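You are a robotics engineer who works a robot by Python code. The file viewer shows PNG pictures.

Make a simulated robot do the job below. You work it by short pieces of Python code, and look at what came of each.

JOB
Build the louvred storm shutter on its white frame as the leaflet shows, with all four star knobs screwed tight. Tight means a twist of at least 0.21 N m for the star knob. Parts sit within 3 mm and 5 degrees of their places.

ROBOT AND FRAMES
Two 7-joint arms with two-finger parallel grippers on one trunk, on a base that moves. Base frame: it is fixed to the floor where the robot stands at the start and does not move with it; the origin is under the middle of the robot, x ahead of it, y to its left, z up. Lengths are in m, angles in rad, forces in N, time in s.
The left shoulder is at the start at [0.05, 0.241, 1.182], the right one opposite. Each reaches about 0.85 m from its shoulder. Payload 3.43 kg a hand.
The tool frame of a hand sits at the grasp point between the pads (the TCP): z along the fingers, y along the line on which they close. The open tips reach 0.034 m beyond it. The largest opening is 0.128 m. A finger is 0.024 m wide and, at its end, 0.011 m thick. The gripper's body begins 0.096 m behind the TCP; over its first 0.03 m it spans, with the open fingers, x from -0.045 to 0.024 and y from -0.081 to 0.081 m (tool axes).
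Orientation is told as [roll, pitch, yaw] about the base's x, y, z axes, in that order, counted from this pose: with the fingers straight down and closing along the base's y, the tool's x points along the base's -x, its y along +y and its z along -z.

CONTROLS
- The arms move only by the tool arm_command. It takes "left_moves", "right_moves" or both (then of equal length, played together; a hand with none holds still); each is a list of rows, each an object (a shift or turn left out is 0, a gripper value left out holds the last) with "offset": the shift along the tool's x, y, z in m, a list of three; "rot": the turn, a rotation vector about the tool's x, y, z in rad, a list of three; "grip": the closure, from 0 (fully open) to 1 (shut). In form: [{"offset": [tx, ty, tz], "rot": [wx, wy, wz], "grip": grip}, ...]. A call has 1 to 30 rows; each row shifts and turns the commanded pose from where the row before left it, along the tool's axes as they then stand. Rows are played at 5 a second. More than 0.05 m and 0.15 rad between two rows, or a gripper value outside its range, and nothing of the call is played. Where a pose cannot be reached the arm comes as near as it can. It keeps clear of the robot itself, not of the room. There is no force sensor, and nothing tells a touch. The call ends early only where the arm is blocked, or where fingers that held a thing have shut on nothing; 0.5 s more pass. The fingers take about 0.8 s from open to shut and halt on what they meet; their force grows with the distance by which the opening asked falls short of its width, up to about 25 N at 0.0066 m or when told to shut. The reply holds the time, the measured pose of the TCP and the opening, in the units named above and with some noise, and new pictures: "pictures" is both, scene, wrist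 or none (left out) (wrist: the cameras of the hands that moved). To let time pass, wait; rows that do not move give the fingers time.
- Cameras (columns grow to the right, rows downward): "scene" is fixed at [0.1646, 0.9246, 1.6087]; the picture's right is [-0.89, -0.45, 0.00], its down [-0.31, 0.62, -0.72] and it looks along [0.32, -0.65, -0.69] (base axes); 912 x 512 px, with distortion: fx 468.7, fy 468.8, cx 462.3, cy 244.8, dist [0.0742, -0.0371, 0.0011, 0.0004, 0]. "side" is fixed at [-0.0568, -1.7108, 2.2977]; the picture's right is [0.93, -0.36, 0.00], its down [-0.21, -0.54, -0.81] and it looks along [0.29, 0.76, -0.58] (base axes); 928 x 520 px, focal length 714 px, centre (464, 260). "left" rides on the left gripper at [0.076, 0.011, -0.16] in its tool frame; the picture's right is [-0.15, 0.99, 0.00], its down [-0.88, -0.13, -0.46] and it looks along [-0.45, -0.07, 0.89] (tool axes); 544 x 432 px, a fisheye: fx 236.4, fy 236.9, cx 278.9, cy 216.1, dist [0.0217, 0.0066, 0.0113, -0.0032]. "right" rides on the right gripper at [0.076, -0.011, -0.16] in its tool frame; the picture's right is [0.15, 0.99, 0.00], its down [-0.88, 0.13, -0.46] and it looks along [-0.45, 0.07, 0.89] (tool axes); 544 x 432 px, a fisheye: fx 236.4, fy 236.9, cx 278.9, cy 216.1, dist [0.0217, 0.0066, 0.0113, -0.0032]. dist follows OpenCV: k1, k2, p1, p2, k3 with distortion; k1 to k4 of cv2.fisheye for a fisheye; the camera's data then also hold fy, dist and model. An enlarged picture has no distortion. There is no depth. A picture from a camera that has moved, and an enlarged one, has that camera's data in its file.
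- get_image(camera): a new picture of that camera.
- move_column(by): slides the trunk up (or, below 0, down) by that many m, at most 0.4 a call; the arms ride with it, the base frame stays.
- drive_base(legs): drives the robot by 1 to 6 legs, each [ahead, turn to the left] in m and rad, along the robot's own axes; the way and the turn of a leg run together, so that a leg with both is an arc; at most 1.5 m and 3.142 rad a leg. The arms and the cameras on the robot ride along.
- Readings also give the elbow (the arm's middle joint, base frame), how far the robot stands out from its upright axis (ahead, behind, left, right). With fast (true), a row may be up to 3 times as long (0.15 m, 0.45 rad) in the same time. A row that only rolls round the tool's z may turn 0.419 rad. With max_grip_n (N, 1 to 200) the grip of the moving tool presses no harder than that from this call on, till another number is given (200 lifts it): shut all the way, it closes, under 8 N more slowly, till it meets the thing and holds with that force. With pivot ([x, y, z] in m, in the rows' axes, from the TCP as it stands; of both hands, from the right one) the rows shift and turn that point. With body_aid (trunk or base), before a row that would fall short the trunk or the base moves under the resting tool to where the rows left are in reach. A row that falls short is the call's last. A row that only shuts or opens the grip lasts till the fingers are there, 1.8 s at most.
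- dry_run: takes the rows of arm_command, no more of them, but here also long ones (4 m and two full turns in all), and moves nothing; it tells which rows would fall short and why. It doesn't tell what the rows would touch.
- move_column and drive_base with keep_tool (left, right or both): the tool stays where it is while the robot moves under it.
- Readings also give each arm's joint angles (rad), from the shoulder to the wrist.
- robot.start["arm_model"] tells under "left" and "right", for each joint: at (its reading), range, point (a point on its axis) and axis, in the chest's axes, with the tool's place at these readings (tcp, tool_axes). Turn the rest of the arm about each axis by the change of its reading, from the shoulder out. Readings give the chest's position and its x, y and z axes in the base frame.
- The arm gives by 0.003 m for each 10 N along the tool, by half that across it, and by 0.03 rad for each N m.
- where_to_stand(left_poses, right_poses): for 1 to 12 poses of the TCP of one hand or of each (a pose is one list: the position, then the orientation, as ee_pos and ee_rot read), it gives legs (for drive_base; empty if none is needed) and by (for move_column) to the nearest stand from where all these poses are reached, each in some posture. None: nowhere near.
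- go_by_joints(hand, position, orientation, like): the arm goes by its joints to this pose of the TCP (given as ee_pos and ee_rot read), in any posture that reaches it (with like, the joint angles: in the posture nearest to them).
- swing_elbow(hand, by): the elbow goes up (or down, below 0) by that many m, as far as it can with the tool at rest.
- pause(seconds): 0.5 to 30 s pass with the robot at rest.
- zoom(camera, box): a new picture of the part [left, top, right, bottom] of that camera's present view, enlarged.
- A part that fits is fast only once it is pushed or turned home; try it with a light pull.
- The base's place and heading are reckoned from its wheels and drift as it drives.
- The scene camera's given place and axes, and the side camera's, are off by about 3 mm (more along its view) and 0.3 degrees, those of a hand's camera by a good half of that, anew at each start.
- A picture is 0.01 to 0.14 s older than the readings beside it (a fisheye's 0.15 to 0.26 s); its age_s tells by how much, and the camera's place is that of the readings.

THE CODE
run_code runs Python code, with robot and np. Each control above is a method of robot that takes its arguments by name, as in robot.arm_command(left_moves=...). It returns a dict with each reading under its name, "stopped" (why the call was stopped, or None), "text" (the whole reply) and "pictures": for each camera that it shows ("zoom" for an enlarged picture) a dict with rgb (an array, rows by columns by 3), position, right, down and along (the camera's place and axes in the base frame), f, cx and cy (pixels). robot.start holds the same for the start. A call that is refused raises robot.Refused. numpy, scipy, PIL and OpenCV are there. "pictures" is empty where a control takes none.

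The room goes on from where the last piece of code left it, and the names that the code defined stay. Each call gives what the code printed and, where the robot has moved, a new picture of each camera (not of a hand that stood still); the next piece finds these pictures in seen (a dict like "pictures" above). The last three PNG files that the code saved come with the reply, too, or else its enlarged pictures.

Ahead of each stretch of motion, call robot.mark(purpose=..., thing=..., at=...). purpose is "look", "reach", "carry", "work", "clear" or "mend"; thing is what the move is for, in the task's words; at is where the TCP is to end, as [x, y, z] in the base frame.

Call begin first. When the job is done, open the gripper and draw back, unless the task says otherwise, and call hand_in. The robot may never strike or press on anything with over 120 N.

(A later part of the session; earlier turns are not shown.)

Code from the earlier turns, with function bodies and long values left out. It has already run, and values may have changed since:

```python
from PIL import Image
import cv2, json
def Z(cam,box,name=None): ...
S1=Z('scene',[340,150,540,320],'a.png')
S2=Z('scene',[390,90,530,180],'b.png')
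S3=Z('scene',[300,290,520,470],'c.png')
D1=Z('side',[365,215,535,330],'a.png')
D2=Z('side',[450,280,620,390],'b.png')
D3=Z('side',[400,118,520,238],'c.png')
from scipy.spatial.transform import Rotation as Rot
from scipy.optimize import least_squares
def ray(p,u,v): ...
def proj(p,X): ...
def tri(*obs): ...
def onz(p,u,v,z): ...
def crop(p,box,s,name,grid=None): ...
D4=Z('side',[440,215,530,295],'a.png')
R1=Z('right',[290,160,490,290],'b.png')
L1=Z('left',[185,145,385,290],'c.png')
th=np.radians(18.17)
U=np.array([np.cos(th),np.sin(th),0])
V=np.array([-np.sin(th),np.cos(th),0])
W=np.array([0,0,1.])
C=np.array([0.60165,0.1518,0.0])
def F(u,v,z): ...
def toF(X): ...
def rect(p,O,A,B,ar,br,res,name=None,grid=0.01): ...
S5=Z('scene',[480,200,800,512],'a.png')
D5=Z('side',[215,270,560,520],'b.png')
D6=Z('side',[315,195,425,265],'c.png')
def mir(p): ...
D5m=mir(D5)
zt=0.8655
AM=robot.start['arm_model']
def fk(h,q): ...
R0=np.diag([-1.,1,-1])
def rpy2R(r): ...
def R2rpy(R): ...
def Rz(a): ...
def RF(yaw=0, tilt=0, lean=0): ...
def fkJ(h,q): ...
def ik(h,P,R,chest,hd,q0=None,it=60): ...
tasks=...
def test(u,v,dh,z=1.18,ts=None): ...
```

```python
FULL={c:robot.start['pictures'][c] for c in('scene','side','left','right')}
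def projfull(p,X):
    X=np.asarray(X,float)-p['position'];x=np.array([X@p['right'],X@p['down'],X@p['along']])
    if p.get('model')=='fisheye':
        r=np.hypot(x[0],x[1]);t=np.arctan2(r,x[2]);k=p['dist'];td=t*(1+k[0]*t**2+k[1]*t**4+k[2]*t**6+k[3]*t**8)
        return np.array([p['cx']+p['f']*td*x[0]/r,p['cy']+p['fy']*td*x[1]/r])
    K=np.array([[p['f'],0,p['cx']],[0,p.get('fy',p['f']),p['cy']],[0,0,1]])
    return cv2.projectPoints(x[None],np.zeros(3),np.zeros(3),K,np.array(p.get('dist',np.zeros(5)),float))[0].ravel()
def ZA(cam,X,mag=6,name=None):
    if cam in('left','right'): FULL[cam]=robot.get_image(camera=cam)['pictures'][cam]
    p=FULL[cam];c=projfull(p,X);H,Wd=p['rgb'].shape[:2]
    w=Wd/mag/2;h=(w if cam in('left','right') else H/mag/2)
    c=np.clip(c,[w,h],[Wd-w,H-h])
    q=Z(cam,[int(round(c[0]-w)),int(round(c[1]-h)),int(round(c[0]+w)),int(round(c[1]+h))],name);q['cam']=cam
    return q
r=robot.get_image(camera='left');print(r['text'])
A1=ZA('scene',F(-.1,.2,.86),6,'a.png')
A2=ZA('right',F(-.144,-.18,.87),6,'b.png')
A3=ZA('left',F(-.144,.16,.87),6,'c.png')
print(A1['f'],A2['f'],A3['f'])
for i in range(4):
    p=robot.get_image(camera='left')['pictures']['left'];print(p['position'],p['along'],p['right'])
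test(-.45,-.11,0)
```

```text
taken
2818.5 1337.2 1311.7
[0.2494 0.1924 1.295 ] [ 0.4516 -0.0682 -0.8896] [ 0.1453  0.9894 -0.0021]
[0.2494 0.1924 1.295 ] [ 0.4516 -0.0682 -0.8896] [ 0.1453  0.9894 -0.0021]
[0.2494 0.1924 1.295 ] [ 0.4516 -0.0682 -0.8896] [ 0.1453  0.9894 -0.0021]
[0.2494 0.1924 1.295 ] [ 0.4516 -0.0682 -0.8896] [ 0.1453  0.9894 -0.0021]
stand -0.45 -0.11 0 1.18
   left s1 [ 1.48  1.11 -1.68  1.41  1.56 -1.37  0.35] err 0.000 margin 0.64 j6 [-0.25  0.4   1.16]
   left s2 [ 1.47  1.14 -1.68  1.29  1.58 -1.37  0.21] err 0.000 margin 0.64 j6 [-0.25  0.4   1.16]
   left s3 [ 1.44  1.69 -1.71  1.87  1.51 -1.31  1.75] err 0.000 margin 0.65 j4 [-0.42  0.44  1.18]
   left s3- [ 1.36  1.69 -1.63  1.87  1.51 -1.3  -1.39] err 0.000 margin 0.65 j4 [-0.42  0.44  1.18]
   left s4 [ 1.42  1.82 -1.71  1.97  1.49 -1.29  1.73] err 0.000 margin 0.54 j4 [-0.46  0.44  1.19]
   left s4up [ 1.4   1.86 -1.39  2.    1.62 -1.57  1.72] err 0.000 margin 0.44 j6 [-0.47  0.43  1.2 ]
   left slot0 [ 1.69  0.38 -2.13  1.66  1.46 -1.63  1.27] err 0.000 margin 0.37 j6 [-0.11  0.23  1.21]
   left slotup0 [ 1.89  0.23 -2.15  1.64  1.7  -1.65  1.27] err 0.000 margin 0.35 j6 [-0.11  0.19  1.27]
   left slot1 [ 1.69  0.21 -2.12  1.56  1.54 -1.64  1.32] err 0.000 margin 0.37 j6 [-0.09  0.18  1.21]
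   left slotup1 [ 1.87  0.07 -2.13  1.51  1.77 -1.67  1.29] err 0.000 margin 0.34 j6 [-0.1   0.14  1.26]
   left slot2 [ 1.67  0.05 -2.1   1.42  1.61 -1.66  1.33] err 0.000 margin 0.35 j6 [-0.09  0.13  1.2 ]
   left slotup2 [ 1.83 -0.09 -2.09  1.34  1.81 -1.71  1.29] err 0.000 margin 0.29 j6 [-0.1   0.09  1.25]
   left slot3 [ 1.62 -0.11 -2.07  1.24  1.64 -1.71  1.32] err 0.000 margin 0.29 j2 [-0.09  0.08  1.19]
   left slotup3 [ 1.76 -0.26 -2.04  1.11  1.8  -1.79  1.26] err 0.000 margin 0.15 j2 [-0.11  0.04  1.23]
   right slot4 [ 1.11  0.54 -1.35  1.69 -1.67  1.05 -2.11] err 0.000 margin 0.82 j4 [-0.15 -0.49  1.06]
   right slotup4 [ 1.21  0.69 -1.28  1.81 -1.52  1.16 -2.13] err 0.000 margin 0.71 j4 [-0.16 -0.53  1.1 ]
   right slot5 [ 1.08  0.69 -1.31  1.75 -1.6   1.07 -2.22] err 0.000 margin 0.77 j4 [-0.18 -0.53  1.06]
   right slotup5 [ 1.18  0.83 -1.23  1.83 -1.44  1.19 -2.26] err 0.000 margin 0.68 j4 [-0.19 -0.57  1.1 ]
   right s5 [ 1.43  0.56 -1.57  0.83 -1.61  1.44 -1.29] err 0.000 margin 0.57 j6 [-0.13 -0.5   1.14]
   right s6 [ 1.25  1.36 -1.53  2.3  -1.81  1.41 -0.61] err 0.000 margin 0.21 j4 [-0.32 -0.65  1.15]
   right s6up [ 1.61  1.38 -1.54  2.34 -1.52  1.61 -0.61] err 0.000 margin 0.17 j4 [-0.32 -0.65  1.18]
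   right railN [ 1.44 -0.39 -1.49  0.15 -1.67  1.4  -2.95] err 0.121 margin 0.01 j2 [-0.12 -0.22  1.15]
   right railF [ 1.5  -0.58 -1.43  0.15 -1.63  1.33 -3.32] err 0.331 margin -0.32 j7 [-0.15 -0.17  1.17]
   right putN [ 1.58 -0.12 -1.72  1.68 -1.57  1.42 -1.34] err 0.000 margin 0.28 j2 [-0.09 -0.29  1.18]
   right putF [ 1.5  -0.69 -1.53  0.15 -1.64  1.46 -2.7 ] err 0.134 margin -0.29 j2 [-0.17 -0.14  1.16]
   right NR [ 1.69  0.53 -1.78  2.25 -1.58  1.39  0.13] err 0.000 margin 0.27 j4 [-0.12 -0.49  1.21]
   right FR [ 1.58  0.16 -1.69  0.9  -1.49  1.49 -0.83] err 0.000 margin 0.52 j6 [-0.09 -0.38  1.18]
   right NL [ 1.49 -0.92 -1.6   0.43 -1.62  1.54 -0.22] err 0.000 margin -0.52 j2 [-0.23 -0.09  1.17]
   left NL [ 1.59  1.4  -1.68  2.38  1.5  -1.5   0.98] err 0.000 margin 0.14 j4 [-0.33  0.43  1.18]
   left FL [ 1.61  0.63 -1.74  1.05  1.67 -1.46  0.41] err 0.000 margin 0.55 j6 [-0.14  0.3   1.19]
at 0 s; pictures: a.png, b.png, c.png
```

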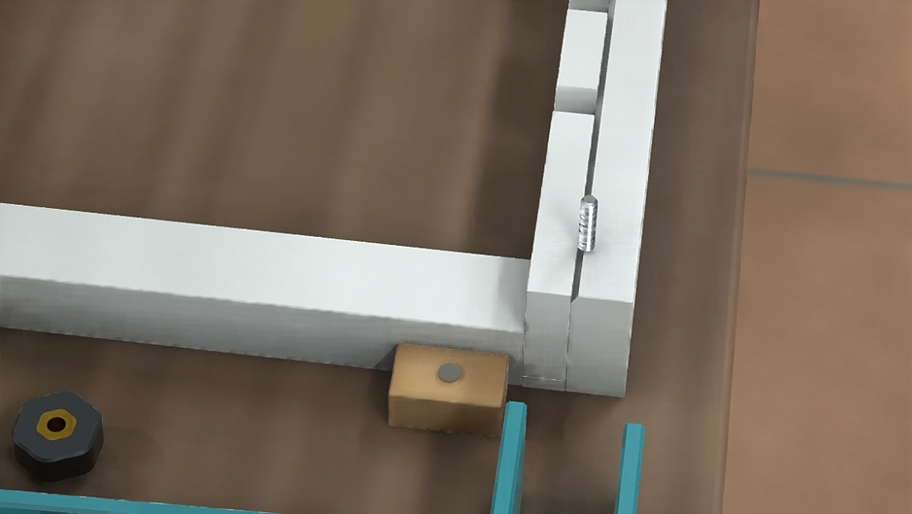

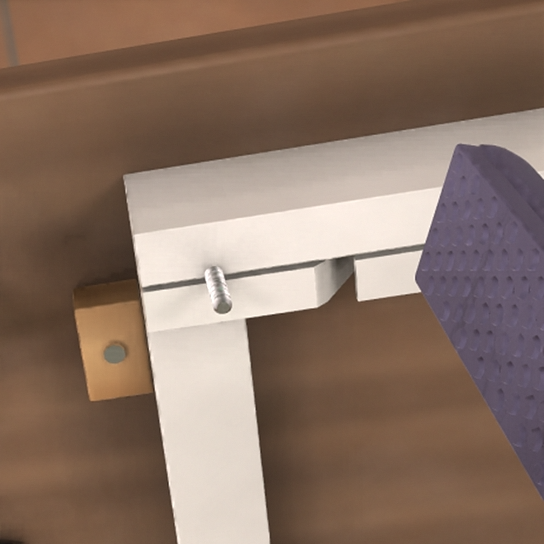

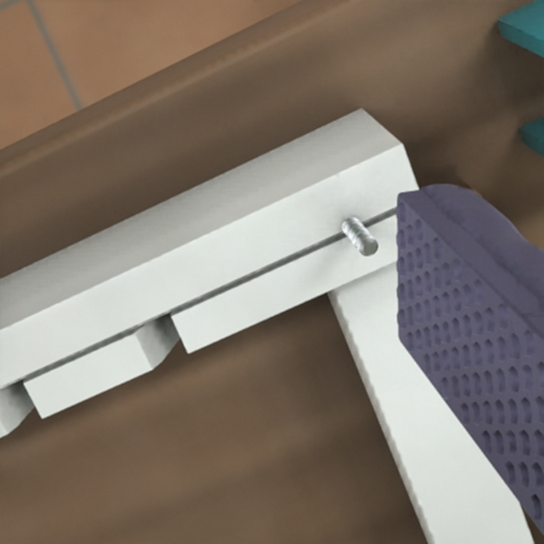

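```python
STOP=0;STAND=0
def axes(p): return np.array([p['right'],p['down'],p['along']]).T
def orth(M):
    a,_,b=np.linalg.svd(M);return a@b
def tag(q,cam):
    q['cam']=cam;q['Rb']=orth(axes(FULL[cam]));q['stop']=(cam,STOP);q['stand']=STAND;return q
_ZA=ZA
def ZA(cam,X,mag=6,name=None): return tag(_ZA(cam,X,mag,name),cam)
for p in(S1,S2,S3,A1): tag(p,'scene')
for p in(D1,D2,D4,D6): tag(p,'side')
for p in(R1,A2): tag(p,'right')
for p in(L1,A3): tag(p,'left')
A4=ZA('right',F(-.144,.2,.87),5);A5=ZA('right',F(.07,.22,.86),5);A6=ZA('right',F(-.06,-.33,.84),4);A7=ZA('left',F(-.14,.42,.86),3.5);A8=ZA('right',F(-.1,-.5,.85),4);A9=ZA('left',F(-.13,-.1,.86),5)
def mont(ps,name,cols=2):
    ims=[p['rgb'] if isinstance(p,dict) else p for p in ps]
    h=max(i.shape[0] for i in ims);w=max(i.shape[1] for i in ims)
    M=np.zeros((h*((len(ims)+cols-1)//cols),w*min(cols,len(ims)),3),np.uint8)
    for k,i in enumerate(ims): M[(k//cols)*h:(k//cols)*h+i.shape[0],(k%cols)*w:(k%cols)*w+i.shape[1]]=i
    Image.fromarray(M).save(name)
mont([A4,A5],'a.png');mont([A6,A8],'b.png');mont([A7,A9],'c.png')
SC=[ZA('scene',F(u,v,.85)) for u,v in((.1,.17),(0,-.15),(0,0))]+[A1]
SD=[ZA('side',F(u,v,.85)) for u,v in((0,.12),(0,-.15))]
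```

```text
at 0 s; pictures: a.png, b.png, c.png
```

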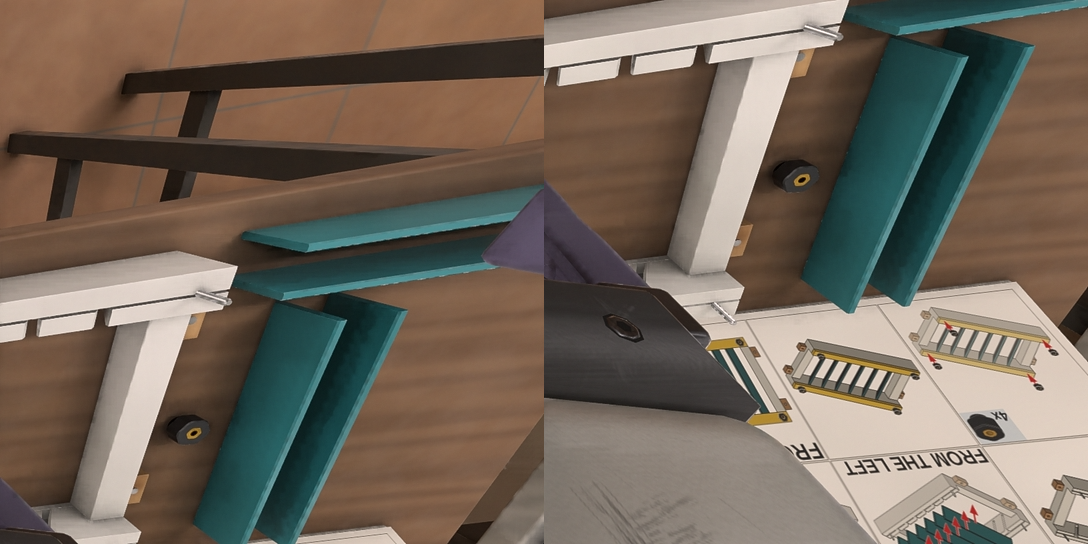

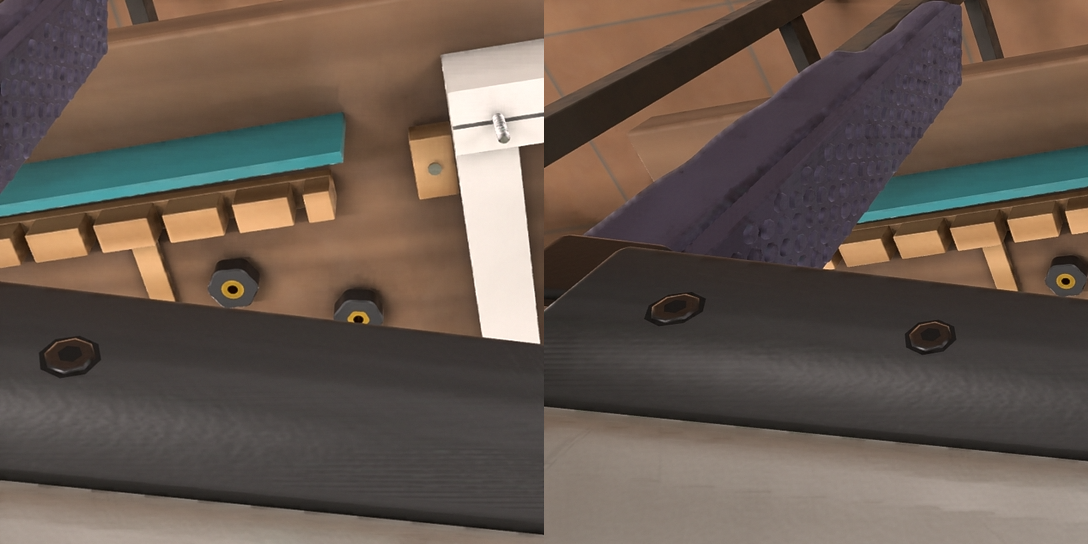

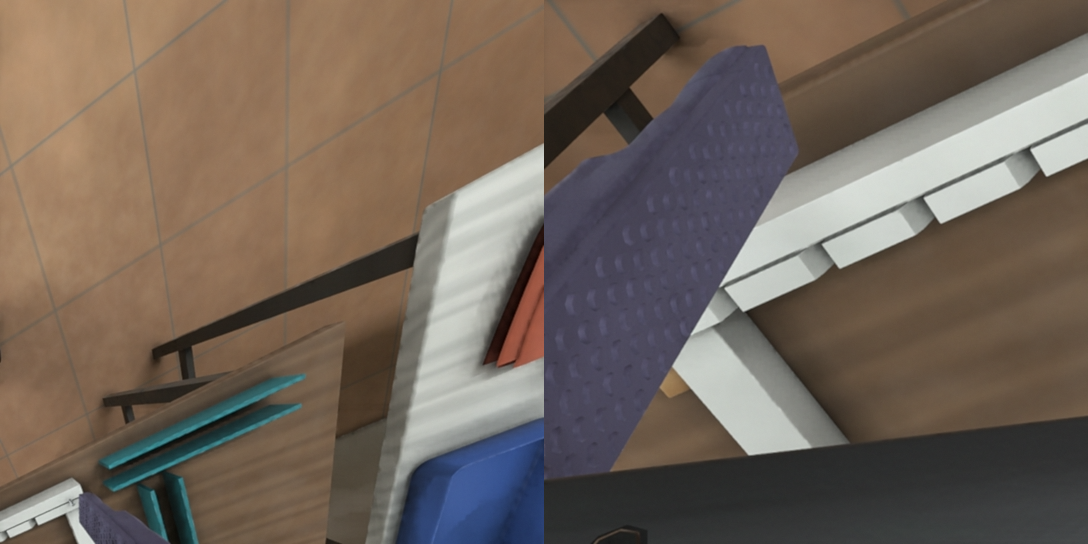

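```python
from scipy.ndimage import map_coordinates,gaussian_filter
PAR={};PRI={}
def par(k,v,s):
    if k not in PAR: PAR[k]=np.atleast_1d(np.array(v,float)).copy();PRI[k]=(PAR[k].copy(),np.ones(len(PAR[k]))*s)
for c in('scene','side'): par(c,np.zeros(6),[.003,.003,.006,.005,.005,.005])
for c in('left','right'): par(c,np.zeros(6),[.0017,.0017,.003,.003,.003,.003])
par('fr',[C[0],C[1],th],[.02,.02,.05])
for k,v in dict(z0=.815,zt=.8675,uo=.162,ui=.125,L=.22,us=.144,vs=.196,zs=.893,va=.131,vb=.118,pitch=.056,uc=.141).items(): par(k,v,.01)
def rod(v): return cv2.Rodrigues(np.array(v,float))[0]
def cor(p,P=None):
    P=P or PAR;e=P[p['cam']].copy()
    if p['stop'] in P: e=e+P[p['stop']]
    Rb=p['Rb'];dR=Rb@rod(e[3:])@Rb.T;pos=p['position']+Rb@e[:3]
    k=('stand',p['stand'])
    if p['cam'] in('left','right') and k in P:
        d=P[k];Rd=Rz(d[2]);pos=Rd@(pos-C0)+C0+[d[0],d[1],0];dR=Rd@dR
    if 'Ax' not in p: p['Ax']=orth(axes(p))
    A=dR@p['Ax']
    return dict(position=pos,right=A[:,0],down=A[:,1],along=A[:,2],f=p['f'],cx=p['cx']-PX,cy=p['cy']-PX,rgb=p['rgb'])
PX=0.5
C0=C.copy()
def FW(P,x):
    f=P['fr'];return np.asarray(x)@Rz(f[2]).T+[f[0],f[1],0]
class G:
    def __init__(s,P): s.P=P
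    def __getattr__(s,k): return s.P[k][0]
def mpt(P,n):
    g=G(P)
    if n[0]=='#': return P[n]
    su=1 if n[-2]=='F' else -1;sv=1 if n[-1]=='L' else -1
    return FW(P,{'stud':(su*g.us,sv*g.vs,g.zs),'co':(su*g.uo,sv*g.L,g.zt),'ci':(su*g.ui,sv*g.L,g.zt),'cb':(su*g.uo,sv*g.L,g.z0)}[n[:-2]])
def medges(P):
    g=G(P);E=[]
    for su in(-1,1):
        for z in(g.zt,g.z0): E.append([(su*g.uo,-g.L,z),(su*g.uo,g.L,z)])
        E.append([(su*g.ui,-.18,g.z0),(su*g.ui,.18,g.z0)])
        for sv in(-1,1):
            E.append([(su*g.ui,sv*g.L,g.zt),(su*g.uo,sv*g.L,g.zt)]);E.append([(su*g.ui,sv*g.L,g.z0),(su*g.uo,sv*g.L,g.z0)]);E.append([(su*g.uo,sv*g.L,g.z0),(su*g.uo,sv*g.L,g.zt)])
        for i in range(7):
            a=g.L if i==0 else g.vb-(i-1)*g.pitch;b=-g.L if i==6 else g.va-i*g.pitch
            E.append([(su*g.ui,a,g.zt),(su*g.ui,b,g.zt)])
        for i in range(6):
            for v in(g.va,g.vb): E.append([(su*g.ui,v-i*g.pitch,g.zt),(su*.14,v-i*g.pitch,g.zt)])
    return FW(P,np.array(E))
POBS=[];EOBS={}
def addp(n,*obs,s=1.0):
    if n[0]=='#' and n not in PAR: par(n,tri(*[(cor(p),u,v) for p,u,v in obs])[0],.05)
    for p,u,v in obs:
        if p['cam'] in('left','right'): par(p['stop'],np.zeros(6),[.0004]*3+[.001]*3)
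        POBS.append((n,p,np.array([u,v]),s))
def resid(P,det=False):
    cs={};r=[]
    def cc(p):
        if id(p) not in cs: cs[id(p)]=cor(p,P)
        return cs[id(p)]
    for n,p,uv,s in POBS: r.append((proj(cc(p),mpt(P,n))-uv)/s)
    if det: return r
    E=medges(P)
    for p,idx,uv,s in EOBS.values():
        e=proj(cc(p),E[idx]);d=e[:,1]-e[:,0];d/=np.linalg.norm(d,axis=1)[:,None];w=uv-e[:,0]
        r.append((d[:,0]*w[:,1]-d[:,1]*w[:,0])/s)
    return np.concatenate(r)
def solve(keys=None,show=True):
    keys=keys or list(PAR);sz=np.cumsum([0]+[len(PAR[k]) for k in keys])
    def un(x): P=dict(PAR);P.update({k:x[sz[i]:sz[i+1]] for i,k in enumerate(keys)});return P
    m=np.concatenate([PRI[k][0] for k in keys]);s=np.concatenate([PRI[k][1] for k in keys])
    def f(x):
        r=resid(un(x));r=np.sign(r)*np.sqrt(2*(np.sqrt(1+r*r)-1));return np.r_[r,(x-m)/s]
    o=least_squares(f,np.concatenate([PAR[k] for k in keys]),x_scale=s,max_nfev=25)
    PAR.update(un(o.x));sd=np.sqrt(np.diag(np.linalg.inv(o.jac.T@o.jac)))
    if show:
        for i,k in enumerate(keys):
            if show is True or k in show: print(k,(PAR[k]*1000).round(1),'+-',(sd[sz[i]:sz[i+1]]*1000).round(1))
        print('rms',np.sqrt(np.mean(resid(PAR)**2)))
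addp('studFL',(S1,222,324),(D1,443,22),(D4,206.5,31),s=2)
addp('studFR',(S1,350,21),(D1,772,243),(D4,679,349),(S2,140.5,382),s=2)
addp('studNL',(A1,589.5,200),(D1,146,150),(D6,537.5,394),(A3,370,247),(A4,228,301),s=2)
addp('studNR',(S2,741,431),(D1,464,399),(A2,223,307),s=2)
addp('coFL',(S1,193,369));addp('ciFL',(D4,157,60));addp('coFR',(S1,337,28),(D4,735,395),(S2,118,393));addp('ciFR',(D4,683,421),(S2,193,399))
addp('coNL',(A1,634,303),(D6,481,428),(A3,403,144),(A4,237,266));addp('ciNL',(A1,527,292));addp('cbNL',(A1,626,396),(A3,361,108),(A4,178,251))
addp('coNR',(S2,780,447),(D1,467,461),(A2,133,234));addp('ciNR',(S2,703,441),(A2,148,332));addp('cbNR',(A2,124,175),(D1,467,510))
addp('#k1',(S2,464.5,392),(D2,326,163.5),(A6,358,319.5));addp('#k2',(S2,552.5,322),(D2,359,242.5),(A6,232.5,289.5));addp('#k3',(S2,585,176),(D2,530,372))
addp('#k0',(A1,56,424),(A5,258,180),(A4,194,433))
addp('#h1',(S1,215,222),(D4,486,201.5));addp('#h2',(S1,91,203),(D4,633,129));addp('#h1b',(S2,102,291),(D2,615,88))
addp('#scNR',(A2,115,353.5),(D2,149.5,177.5))
solve()
for (n,p,uv,s),r in zip(POBS,resid(PAR,True)):
    if np.abs(r).max()>1.3: print(n,p['cam'],r*s)
```

```text
scene [ 0.3 -0.3 -1.4  1.5  1.4  2.1] +- [2.2 2.2 3.2 1.6 1.8 1.6]
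side [ 0.1 -1.2 -1.1 -0.8 -3.   0.2] +- [2.7 2.6 5.1 1.1 1.3 1.7]
left [ 0.1  0.3  0.7 -0.7  1.1  0.7] +- [1.4 1.4 2.7 2.6 2.7 2.9]
right [-0.1 -0.6  1.7  1.6  0.2  0.2] +- [1.4 1.4 2.3 2.3 2.1 1.8]
fr [596.8 151.2 317.3] +- [1.8 1.6 1.8]
z0 [820.5] +- [2.4]
zt [871.] +- [2.3]
uo [162.1] +- [0.5]
ui [125.2] +- [0.4]
L [219.9] +- [0.5]
us [143.6] +- [0.5]
vs [196.] +- [0.6]
zs [894.8] +- [2.3]
va [131.] +- [10.]
vb [118.] +- [10.]
pitch [56.] +- [10.]
uc [141.] +- [10.]
('left', 0) [ 0.   0.   0.  -0.1  0.1  0.1] +- [0.4 0.4 0.4 1.  1.  1. ]
('right', 0) [-0.  -0.   0.   0.2  0.   0. ] +- [0.4 0.4 0.4 1.  1.  1. ]
#k1 [ 690.7 -129.7  837.3] +- [2.  1.7 2.4]
#k2 [ 678.7 -210.5  837.1] +- [2.1 1.7 2.4]
#k3 [ 728.2 -359.9  836.8] +- [2.2 1.9 2.5]
#k0 [541.9 422.7 838.1] +- [1.8 1.9 2.5]
#h1 [786.3 244.1 838.6] +- [2.2 2.  2.5]
#h2 [889.  274.5 843.5] +- [2.4 2.1 2.5]
#h1b [ 908.6 -128.8  838.4] +- [2.4 2.  2.5]
#scNR [ 574.7 -100.9  837.8] +- [1.9 1.6 2.5]
rms 0.7599507449425271
ciFR side [-0.4567  1.3841]
cbNL left [1.6833 0.4122]
coNR side [-1.2069 -6.5804]
at 0 s; pictures: none, as the robot has not moved
```

```python
POBS[:]=[o for o in POBS if not(o[0]=='coNR' and o[1] is D1)]
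RD=robot.start
def ZB(cam,X,w=30,name=None):
    if cam in('left','right'): FULL[cam]=robot.get_image(camera=cam)['pictures'][cam]
    p=FULL[cam];c=projfull(p,X);H,Wd=p['rgb'].shape[:2]
    c=np.clip(c,[w,w],[Wd-w,H-w])
    return tag(Z(cam,[int(round(c[0]-w)),int(round(c[1]-w)),int(round(c[0]+w)),int(round(c[1]+w))],name),cam)
def tool(h,r=None):
    r=r or RD;return np.array(r[h+'_ee_pos']),rpy2R(r[h+'_ee_rot'])
T={}
for h in('left','right'):
    P,R=tool(h)
    for s in(-1,1): T[h,s]=ZB(h,P+R@[0,s*.066,.02],32)
    mont([T[h,-1],T[h,1]],h+'.png')
    print(h,R.T@(FULL[h]['position']-P),(R.T@axes(FULL[h])).T)
    for s in(-1,1): print(T[h,s]['f'],[proj(cor(T[h,s]),P+R@[x,s*.064,.034]).round(1) for x in(.012,-.012)])
P,R=tool('left');TS=ZA('side',P+[0,0,.02],6,'c.png')
print([proj(cor(TS),P+R@[x,s*.064,.034]).round(1) for x in(.012,-.012) for s in(-1,1)])
```

```text
left [ 0.0769  0.0114 -0.1584] [[-0.1483  0.989   0.0011]
 [-0.8799 -0.1315 -0.4567]
 [-0.4514 -0.0687  0.8897]]
1790.6 [array([303.2, 118.4]), array([361.3, 303. ])]
1736.5 [array([193.3, 135.2]), array([194.6, 329.9])]
right [ 0.074  -0.0116 -0.1605] [[ 0.1465  0.9892 -0.0017]
 [-0.8811  0.1296 -0.4549]
 [-0.4497  0.0681  0.8906]]
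1733.7 [array([342. , 154.5]), array([340.7, 350.4])]
1787.5 [array([240.8, 136.6]), array([183.1, 322.4])]
[array([493.5, 414.4]), array([432.6, 293.2]), array([538.9, 405.1]), array([476.2, 284.7])]
at 0 s; pictures: left.png, right.png, c.png
```

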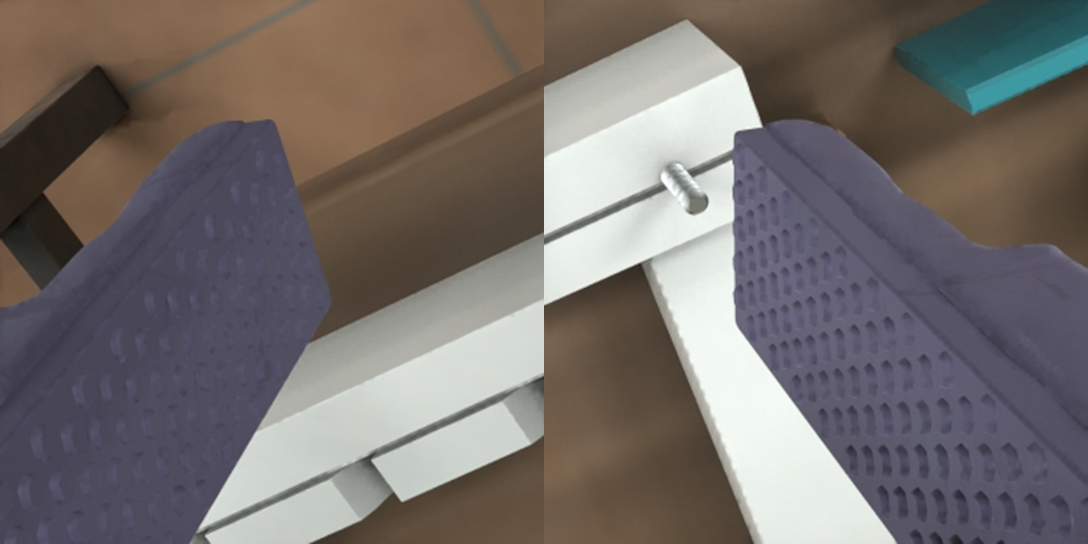

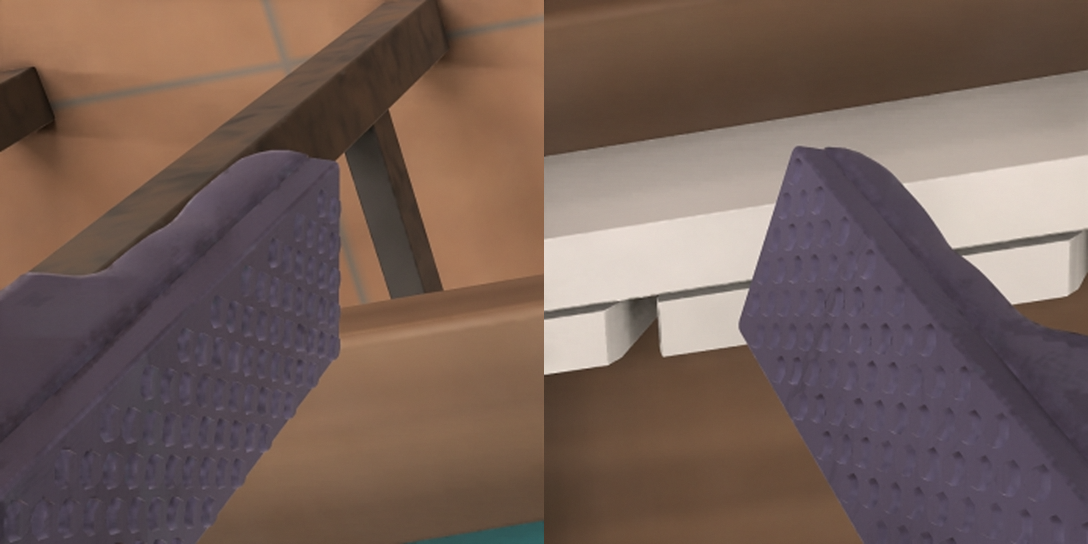

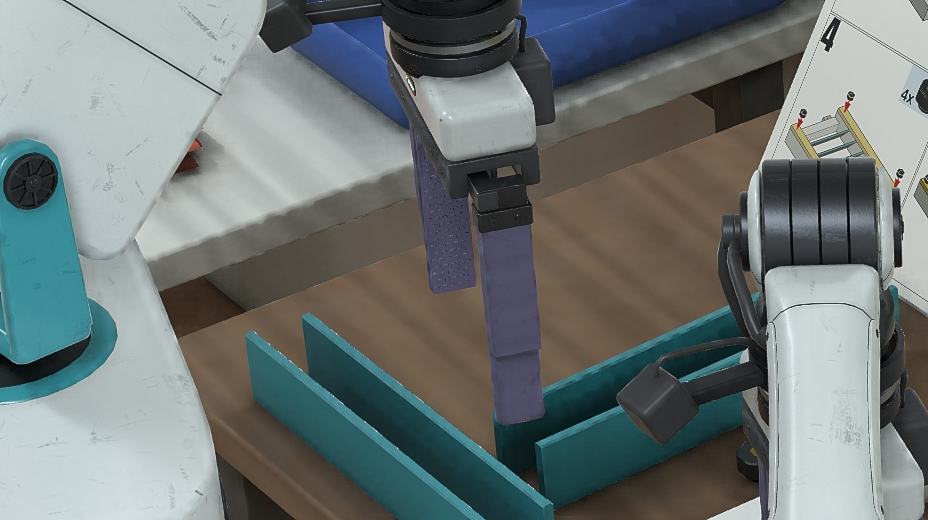

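```python
par('tip',[.0118,.064,.034],[.0003,.0006,.0004])
TOOL={}
_mpt=mpt
def mpt(P,n):
    if isinstance(n,tuple):
        p,R=TOOL[n[0]];t=P['tip'];return p+R@[n[1]*t[0],n[2]*t[1],t[2]]
    return _mpt(P,n)
for h in('left','right'): TOOL[h+'0']=tool(h)
for h,s,a,b in(('left',-1,(274,120),(332,302)),('left',1,(191,131),(192,322)),('right',-1,(338,162),(339,354)),('right',1,(251,146),(195,327))):
    addp((h+'0',1,s),(T[h,s],*a),s=2.5);addp((h+'0',-1,s),(T[h,s],*b),s=2.5)
addp(('left0',1,1),(TS,431.5,293));addp(('left0',-1,1),(TS,476,286))
solve(show=False)
def boxhit(o,X,lo,hi):
    d=X-o;d=np.where(np.abs(d)<1e-9,1e-9,d);t0=(lo-o)/d;t1=(hi-o)/d
    a=np.minimum(t0,t1).max(-1);b=np.maximum(t0,t1).min(-1);return (a<b)&(a<1)
def getedges(p,win=4,s=1.5,step=.004,thr=6,mask=None):
    c=cor(p);E=medges(PAR);g=G(PAR);f=PAR['fr'];im=gaussian_filter(p['rgb'].astype(float),(0.8,0.8,0));gr=im.min(2);H,Wd=gr.shape
    loc=lambda X:(X-[f[0],f[1],0])@Rz(f[2])
    o=loc(c['position']);e=.0005
    B=[((g.ui+e,-g.L+e,g.z0),(g.uo-e,g.L-e,g.zt-e)),((-g.uo+e,-g.L+e,g.z0),(-g.ui-e,g.L-e,g.zt-e)),((-g.ui+e,.186,g.z0),(g.ui-e,g.L,g.z0+.032)),((-g.ui+e,-g.L,g.z0),(g.ui-e,-.186,g.z0+.032))]
    idx=[];uvs=[]
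    for i,(a,b) in enumerate(E):
        l=np.linalg.norm(b-a);n=max(2,int(l/step))
        X=a+(b-a)*np.linspace(.003/l,1-.003/l,n)[:,None];vis=((X-c['position'])@c['along'])>0.05
        if not vis.all(): continue
        for lo,hi in B: vis&=~boxhit(o,loc(X),np.array(lo),np.array(hi))
        if mask is not None: vis&=mask(loc(X))
        uv=proj(c,X);d=uv[-1]-uv[0];d/=np.linalg.norm(d);nn=np.array([-d[1],d[0]])
        for q in uv[vis]:
            m=win+6
            if not(m<q[0]<Wd-m and m<q[1]<H-m): continue
            t=np.arange(-win-1,win+1.01,.25);pp=q+t[:,None]*nn;pr=map_coordinates(gr,[pp[:,1],pp[:,0]],order=1)
            dg=pr[4:]-pr[:-4];tt=t[2:-2];k=np.abs(dg).argmax()
            if abs(dg[k])<thr or k<2 or k>len(dg)-3: continue
            br=q+(tt[k]+3*np.sign(dg[k]))*nn;col=im[int(round(br[1])),int(round(br[0]))]
            if col.min()<85 or col.min()/col.max()<0.8: continue
            sl=slice(max(k-4,0),k+5);w=(np.abs(dg[sl])-.6*abs(dg[k])).clip(0)
            idx.append(i);uvs.append(q+nn*(w@tt[sl])/w.sum())
    if p['cam'] in('left','right'): par(p['stop'],np.zeros(6),[.0004]*3+[.001]*3)
    if idx: EOBS[id(p)]=(p,np.array(idx),np.array(uvs),s)
    return len(idx)
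def draw(p,segs=None,pts=(),eo=True,col=(255,0,0),im=None):
    c=cor(p);im=p['rgb'].copy() if im is None else im
    for a,b in (medges(PAR) if segs is None else segs):
        X=np.linspace(a,b,12);X=X[((X-c['position'])@c['along'])>.03]
        if len(X)<2: continue
        uv=(proj(c,X[[0,-1]])*16).round().astype(int);cv2.line(im,tuple(map(int,uv[0])),tuple(map(int,uv[1])),col,1,cv2.LINE_AA,4)
    if eo and id(p) in EOBS:
        for q in EOBS[id(p)][2]: cv2.circle(im,(int(round(q[0])),int(round(q[1]))),1,(0,200,0),-1)
    for X in pts:
        q=proj(c,X);cv2.drawMarker(im,(int(round(q[0])),int(round(q[1]))),(255,0,255),cv2.MARKER_CROSS,9,1)
    return im
EP=SC+SD+[S2,D4,D6,A2,A3,A4,A5,A9,T['left',1],T['right',1]]
for it in range(2):
    print([getedges(p,4-it,step=.008) for p in EP]);solve(show=it==1)
mont([draw(A2),draw(A3)],'a.png');mont([draw(SC[2]),draw(D4)],'b.png',1)
```

```text
[76, 196, 246, 80, 222, 184, 49, 181, 35, 56, 64, 81, 75, 77, 25, 36]
[76, 198, 246, 80, 218, 180, 49, 178, 35, 58, 64, 83, 73, 78, 25, 41]
scene [-1.8  2.5 -2.9  4.1  3.9  2.3] +- [1.1 1.1 1.7 0.7 0.8 0.7]
side [ 0.7  0.7 -4.  -0.1 -3.   1.6] +- [2.1 1.4 3.1 0.6 0.9 0.7]
left [ 2.   1.2  2.2  2.9 -0.   2.1] +- [0.6 0.5 0.9 1.4 1.8 1.3]
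right [-0.5 -1.   0.2  2.1 -0.1  1.5] +- [0.5 0.5 0.9 1.4 1.3 1.2]
fr [596.3 150.9 315.3] +- [0.6 0.5 0.8]
z0 [820.4] +- [1.]
zt [871.9] +- [0.9]
uo [162.3] +- [0.3]
ui [125.1] +- [0.2]
L [220.6] +- [0.3]
us [143.7] +- [0.4]
vs [196.6] +- [0.4]
zs [895.3] +- [1.]
va [130.7] +- [0.2]
vb [117.5] +- [0.2]
pitch [56.2] +- [0.1]
uc [141.] +- [10.]
('left', 0) [ 0.1  0.1  0.   0.3 -0.   0.2] +- [0.4 0.4 0.4 1.  1.  1. ]
('right', 0) [-0.  -0.1  0.   0.2 -0.   0.2] +- [0.4 0.4 0.4 1.  1.  1. ]
#k1 [ 690.  -131.1  838. ] +- [0.9 0.6 1.1]
#k2 [ 677.8 -212.   837.9] +- [0.9 0.6 1.1]
#k3 [ 727.1 -362.3  837.9] +- [1.  0.8 1.1]
#k0 [541.4 423.2 838.4] +- [0.7 0.9 1.1]
#h1 [786.4 243.5 838.8] +- [1.1 1.  1.2]
#h2 [889.2 273.7 843.7] +- [1.2 1.  1.2]
#h1b [ 908.1 -130.8  839.1] +- [1.2 0.8 1.1]
#scNR [ 574.4 -101.4  837.6] +- [0.9 0.5 1.4]
tip [11.8 65.2 34. ] +- [0.1 0.3 0.4]
rms 0.34908344298495125
at 0 s; pictures: a.png, b.png
```

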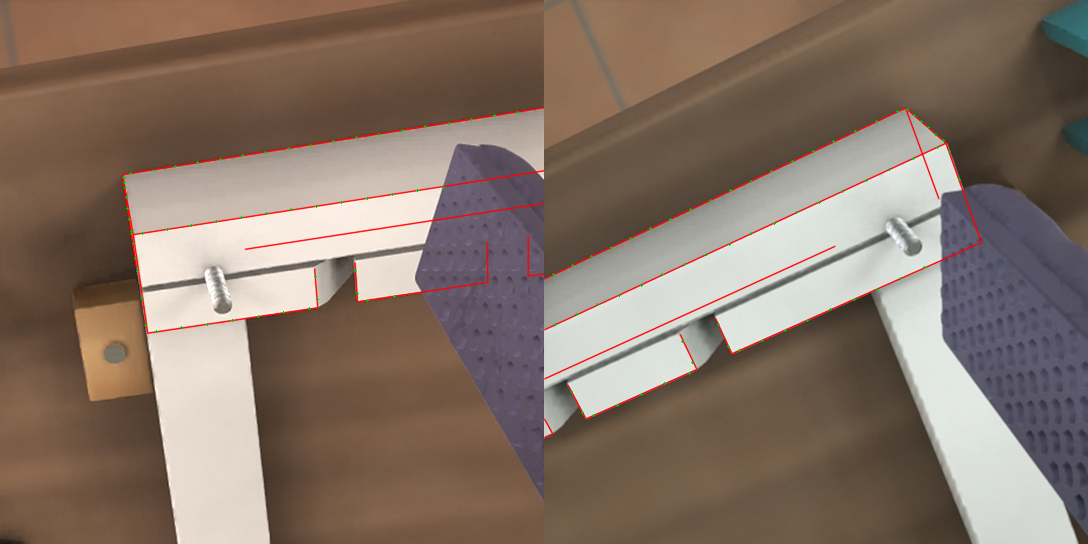

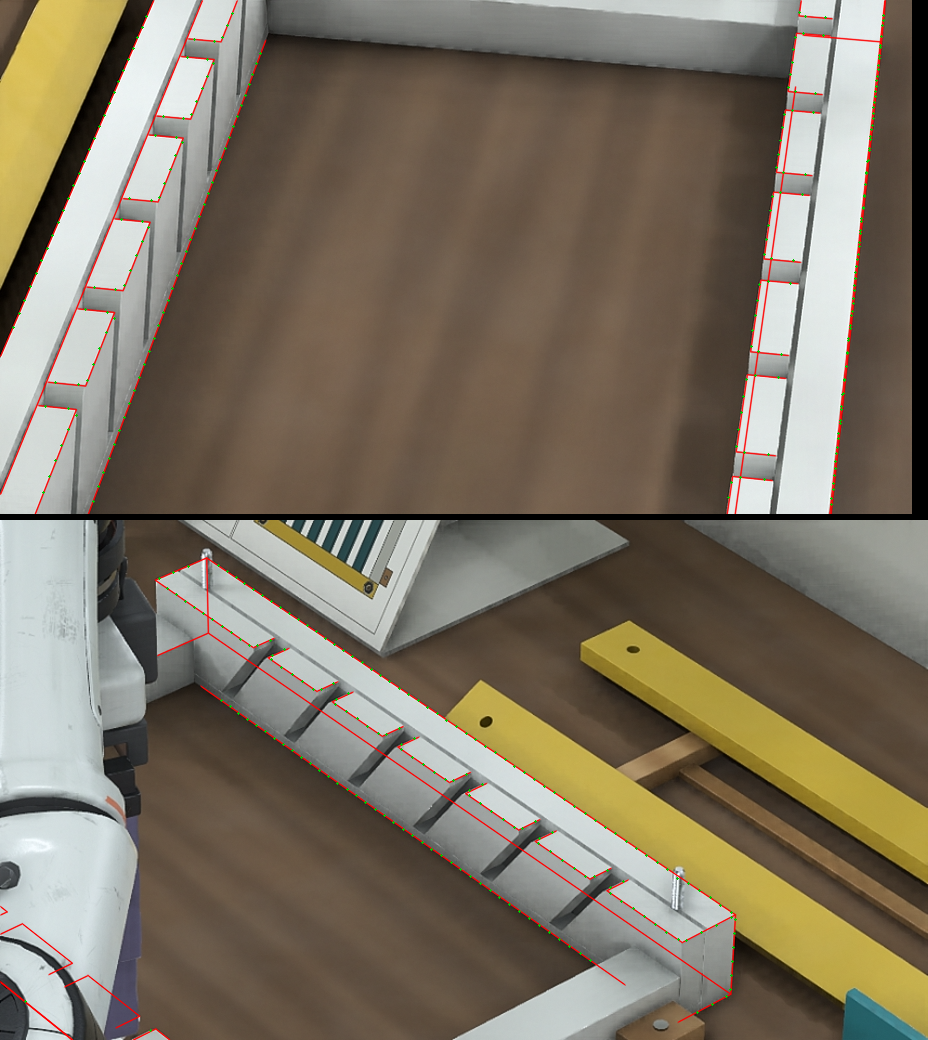

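```python
def setF():
    global th,U,V,C
    f=PAR['fr'];th=f[2];U=np.array([np.cos(th),np.sin(th),0]);V=np.array([-np.sin(th),np.cos(th),0]);C=np.array([f[0],f[1],0])
setF();g=G(PAR)
ims=[rect(cor(p),F(g.ui,-i*g.pitch,g.z0),-V,W,(-0.18,-.10),(-0.005,0.06),0.0001,grid=None).astype(float) for i in range(1,6) for p in (D4,)]
im=np.mean(ims,0).astype(np.uint8)
for k in range(0,800,50): im[::4,k]=(255,0,0);cv2.putText(im,str(180-k//10),(k,10),0,.35,(255,255,0))
for k in range(0,650,50): im[k,::4]=(255,0,0);cv2.putText(im,str(60-k//10),(0,k),0,.35,(255,255,0))
Image.fromarray(im).save('a.png')
B1=ZA('scene',F(-.12,.33,.87));B2=ZA('scene',F(-.12,.52,.87));B3=ZA('scene',F(.15,.36,.87))
mont([crop(B1,(250,50,650,450),2,None),crop(B2,(350,100,750,500),2,None)],'b.png')
mont([crop(B3,(250,50,650,450),2,None),crop(D6,(300,120,700,520),2,None)],'c.png')
```

```text
at 0 s; pictures: a.png, b.png, c.png
```

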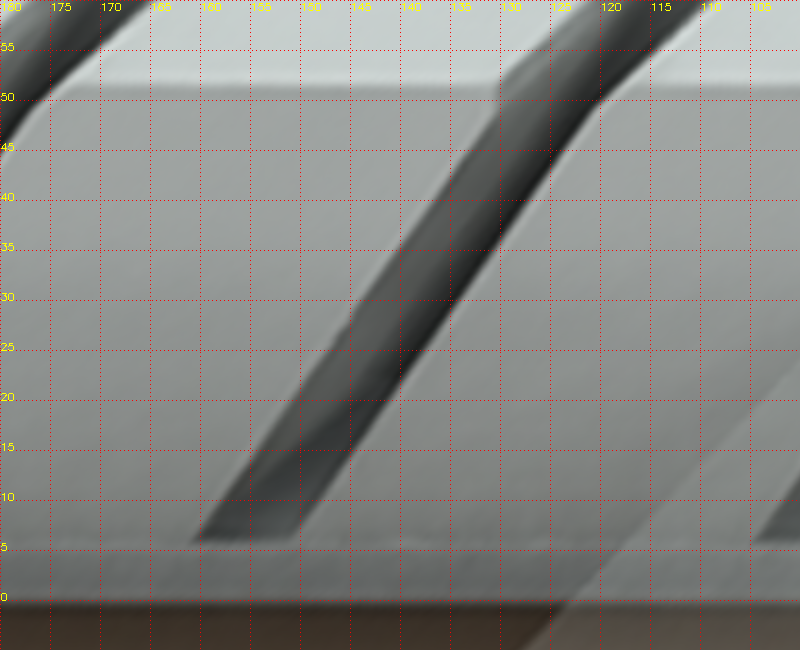

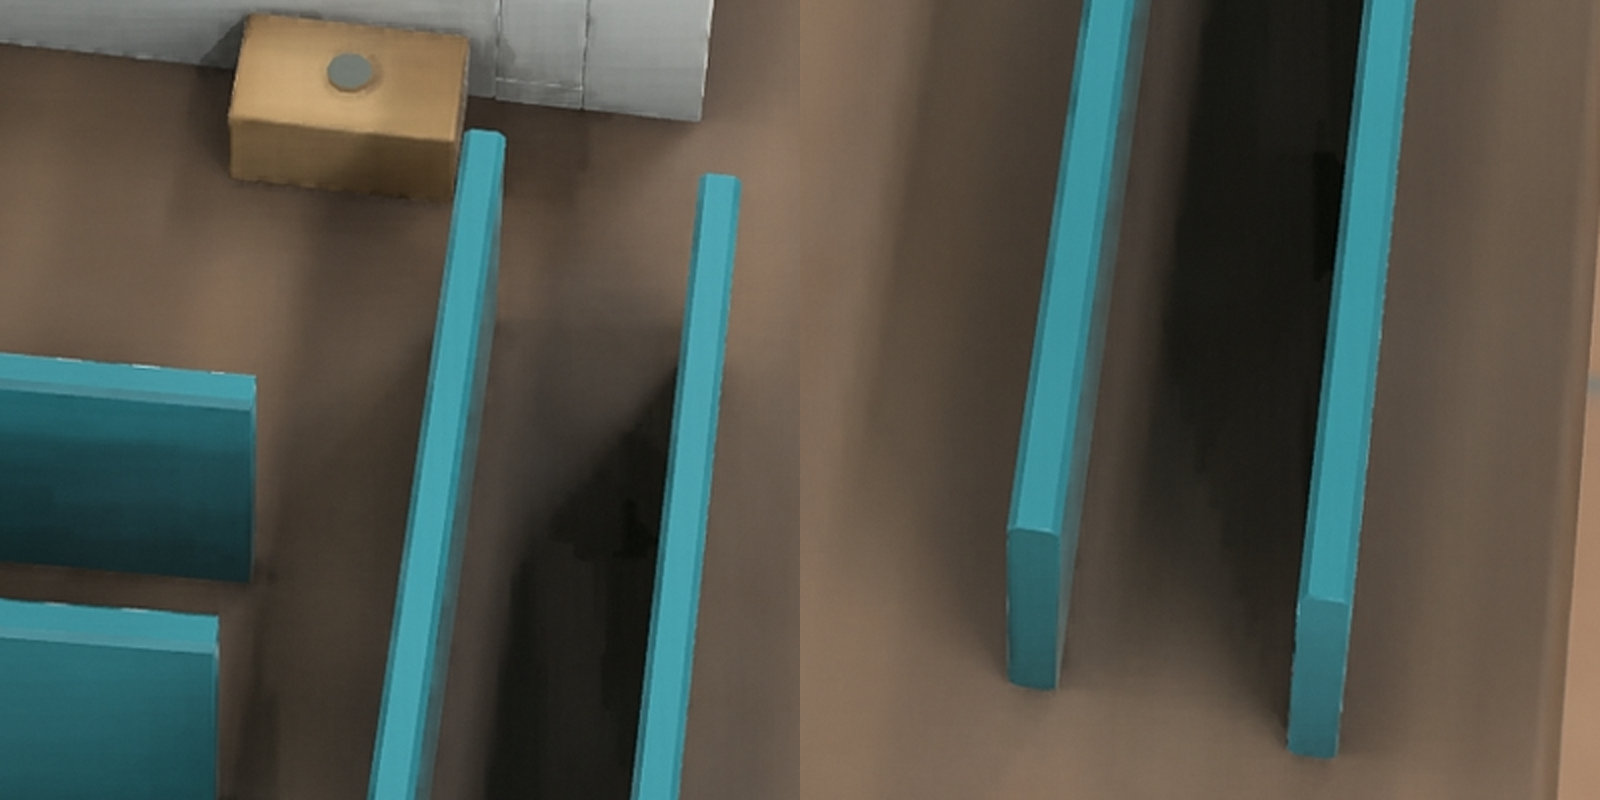

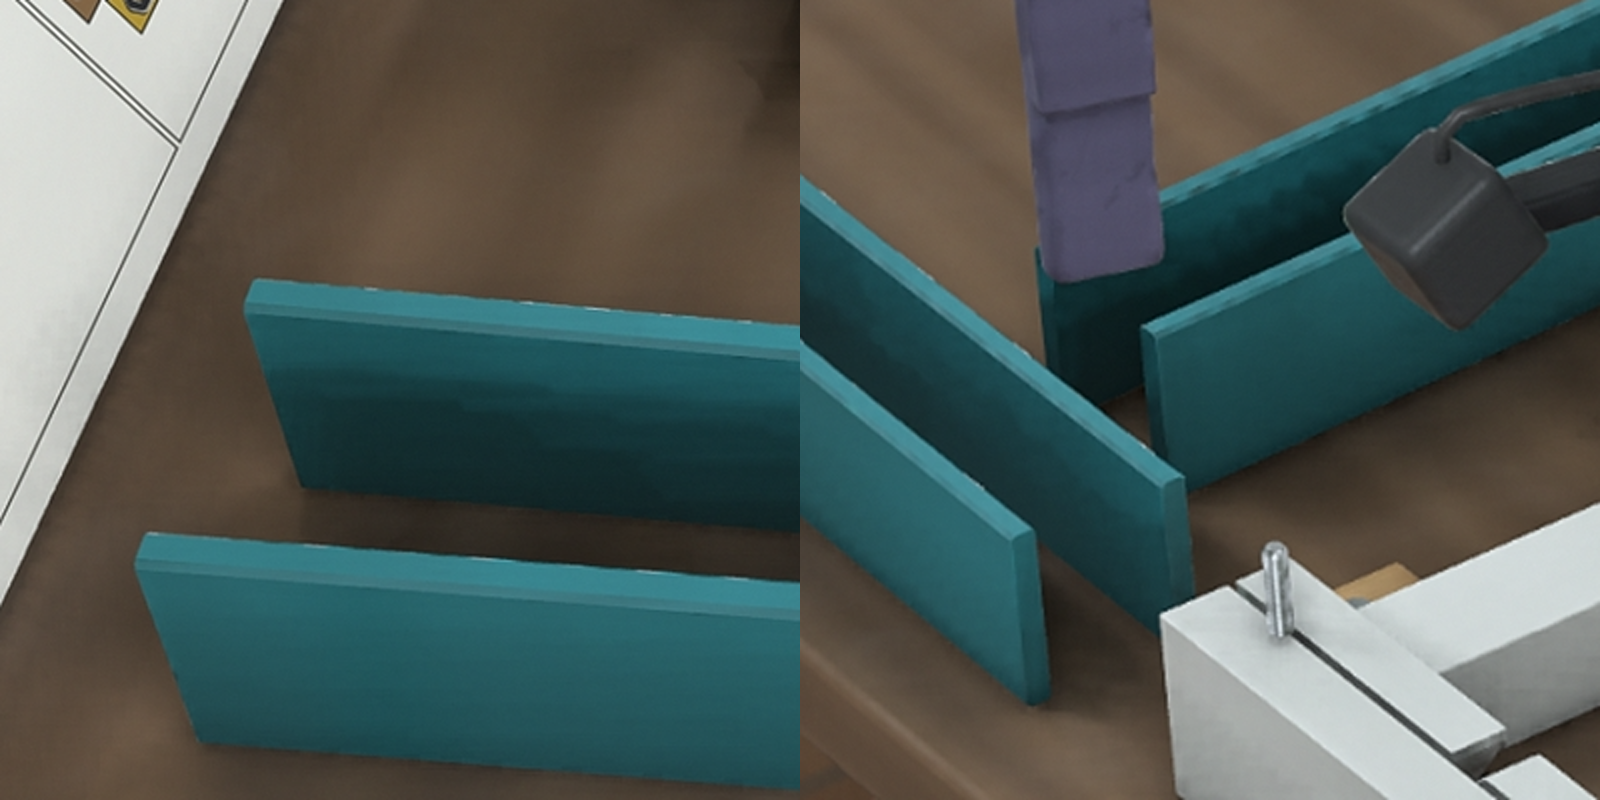

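```python
b1=cor(crop(B1,(250,50,650,450),2,None));b2=cor(crop(B2,(350,100,750,500),2,None));b3=cor(crop(B3,(250,50,650,450),2,None));d6=cor(crop(D6,(300,120,700,520),2,None))
for o in([(b1,486,131),(d6,373,480)],[(b1,720,175),(d6,222,533)],[(b1,254,387),(d6,349,326)]): X,e=tri(*o);print(toF(X),e)
zt=g.z0+.050
SL={}
for n,(a,b) in dict(s1=((b3,252,289),(b1,254,387)),s2=((b3,143,544),(b1,217,630)),s3=((b2,234,529),(b1,486,131)),s4=((b2,524,600),(b1,720,175)),s5=((cor(S2),149,310),(cor(S2),264,60)),s6=((cor(S2),729,378),(cor(S2),761,111)),s5d=((cor(D2),510,36),(cor(D2),812,243)),s6d=((cor(D2),158,200),(cor(D2),457,433))).items():
    A=toF(onz(*a,zt));B=toF(onz(*b,zt));SL[n]=((A+B)/2,np.degrees(np.arctan2(*(A-B)[1::-1])));print(n,A,B,SL[n],np.linalg.norm(A-B))
print('thick',np.linalg.norm(onz(b2,498,603,zt)-onz(b2,548,606,zt)))
print('bottom',toF(onz(b2,513,756,g.z0)),toF(onz(b2,234,688,g.z0)))
print('wall',toF(onz(cor(A1),566,390,g.z0)),toF(onz(cor(A1),579,297,g.zt)),toF(onz(cor(A1),572,296,g.zt)))
print('leaflet',[toF(tri((cor(tag(a_,'scene')),*x),(cor(tag(D3,'side')),*y))[0]) for a_ in [Z('scene',[90,150,350,440])] for x,y in(((455,15),(657,191)),((193,316),(352,23)),((621,190),(517,509)))])
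tg=F(-.45,-.11,0);print(tg,np.arctan2(tg[1],tg[0]),np.linalg.norm(tg))
```

```text
[-0.127   0.2686  0.8697] [0.1062 0.1062]
[-0.1669  0.2725  0.8698] [0.3625 0.3625]
[-0.0957  0.3272  0.8708] [0.1131 0.1131]
s1 [0.1824 0.3373 0.8704] [-0.0958  0.327   0.8704] (array([0.0433, 0.3321, 0.8704]), np.float64(2.121471867369755)) 0.27839738172088835
s2 [0.1815 0.3881 0.8704] [-0.0966  0.3737  0.8704] (array([0.0425, 0.3809, 0.8704]), np.float64(2.9707758297067017)) 0.27847766011746494
s3 [-0.1269  0.5482  0.8704] [-0.127   0.269   0.8704] (array([-0.1269,  0.4086,  0.8704]), np.float64(89.99475035252625)) 0.2791234109267011
s4 [-0.1656  0.552   0.8704] [-0.1666  0.2728  0.8704] (array([-0.1661,  0.4124,  0.8704]), np.float64(89.8096473991101)) 0.2792236797212648
s5 [ 0.1653 -0.2995  0.8704] [ 0.1614 -0.5784  0.8704] (array([ 0.1634, -0.439 ,  0.8704]), np.float64(89.18919245464176)) 0.27888696959271053
s6 [-0.1337 -0.2793  0.8704] [-0.1314 -0.5582  0.8704] (array([-0.1326, -0.4188,  0.8704]), np.float64(90.48524854453423)) 0.27890680552407365
s5d [ 0.1645 -0.3041  0.8704] [ 0.1621 -0.5808  0.8704] (array([ 0.1633, -0.4424,  0.8704]), np.float64(89.50293230337657)) 0.276658111451553
s6d [-0.1339 -0.2839  0.8704] [-0.1315 -0.5615  0.8704] (array([-0.1327, -0.4227,  0.8704]), np.float64(90.47998186842366)) 0.27755560823576847
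thick 0.006510976194059674
bottom [-0.1661  0.5517  0.8204] [-0.1271  0.548   0.8204]
wall [-0.1412  0.2203  0.8204] [-0.1434  0.2209  0.8719] [-0.141   0.2208  0.8719]
leaflet [array([0.3718, 0.1341, 1.0811]), array([0.3733, 0.5577, 1.0827]), array([0.2225, 0.1356, 0.8244])]
[ 0.2026 -0.0933  0.    ] -0.4314207573889853 0.22305565432727004
at 0 s; pictures: 056_zoom.png
```

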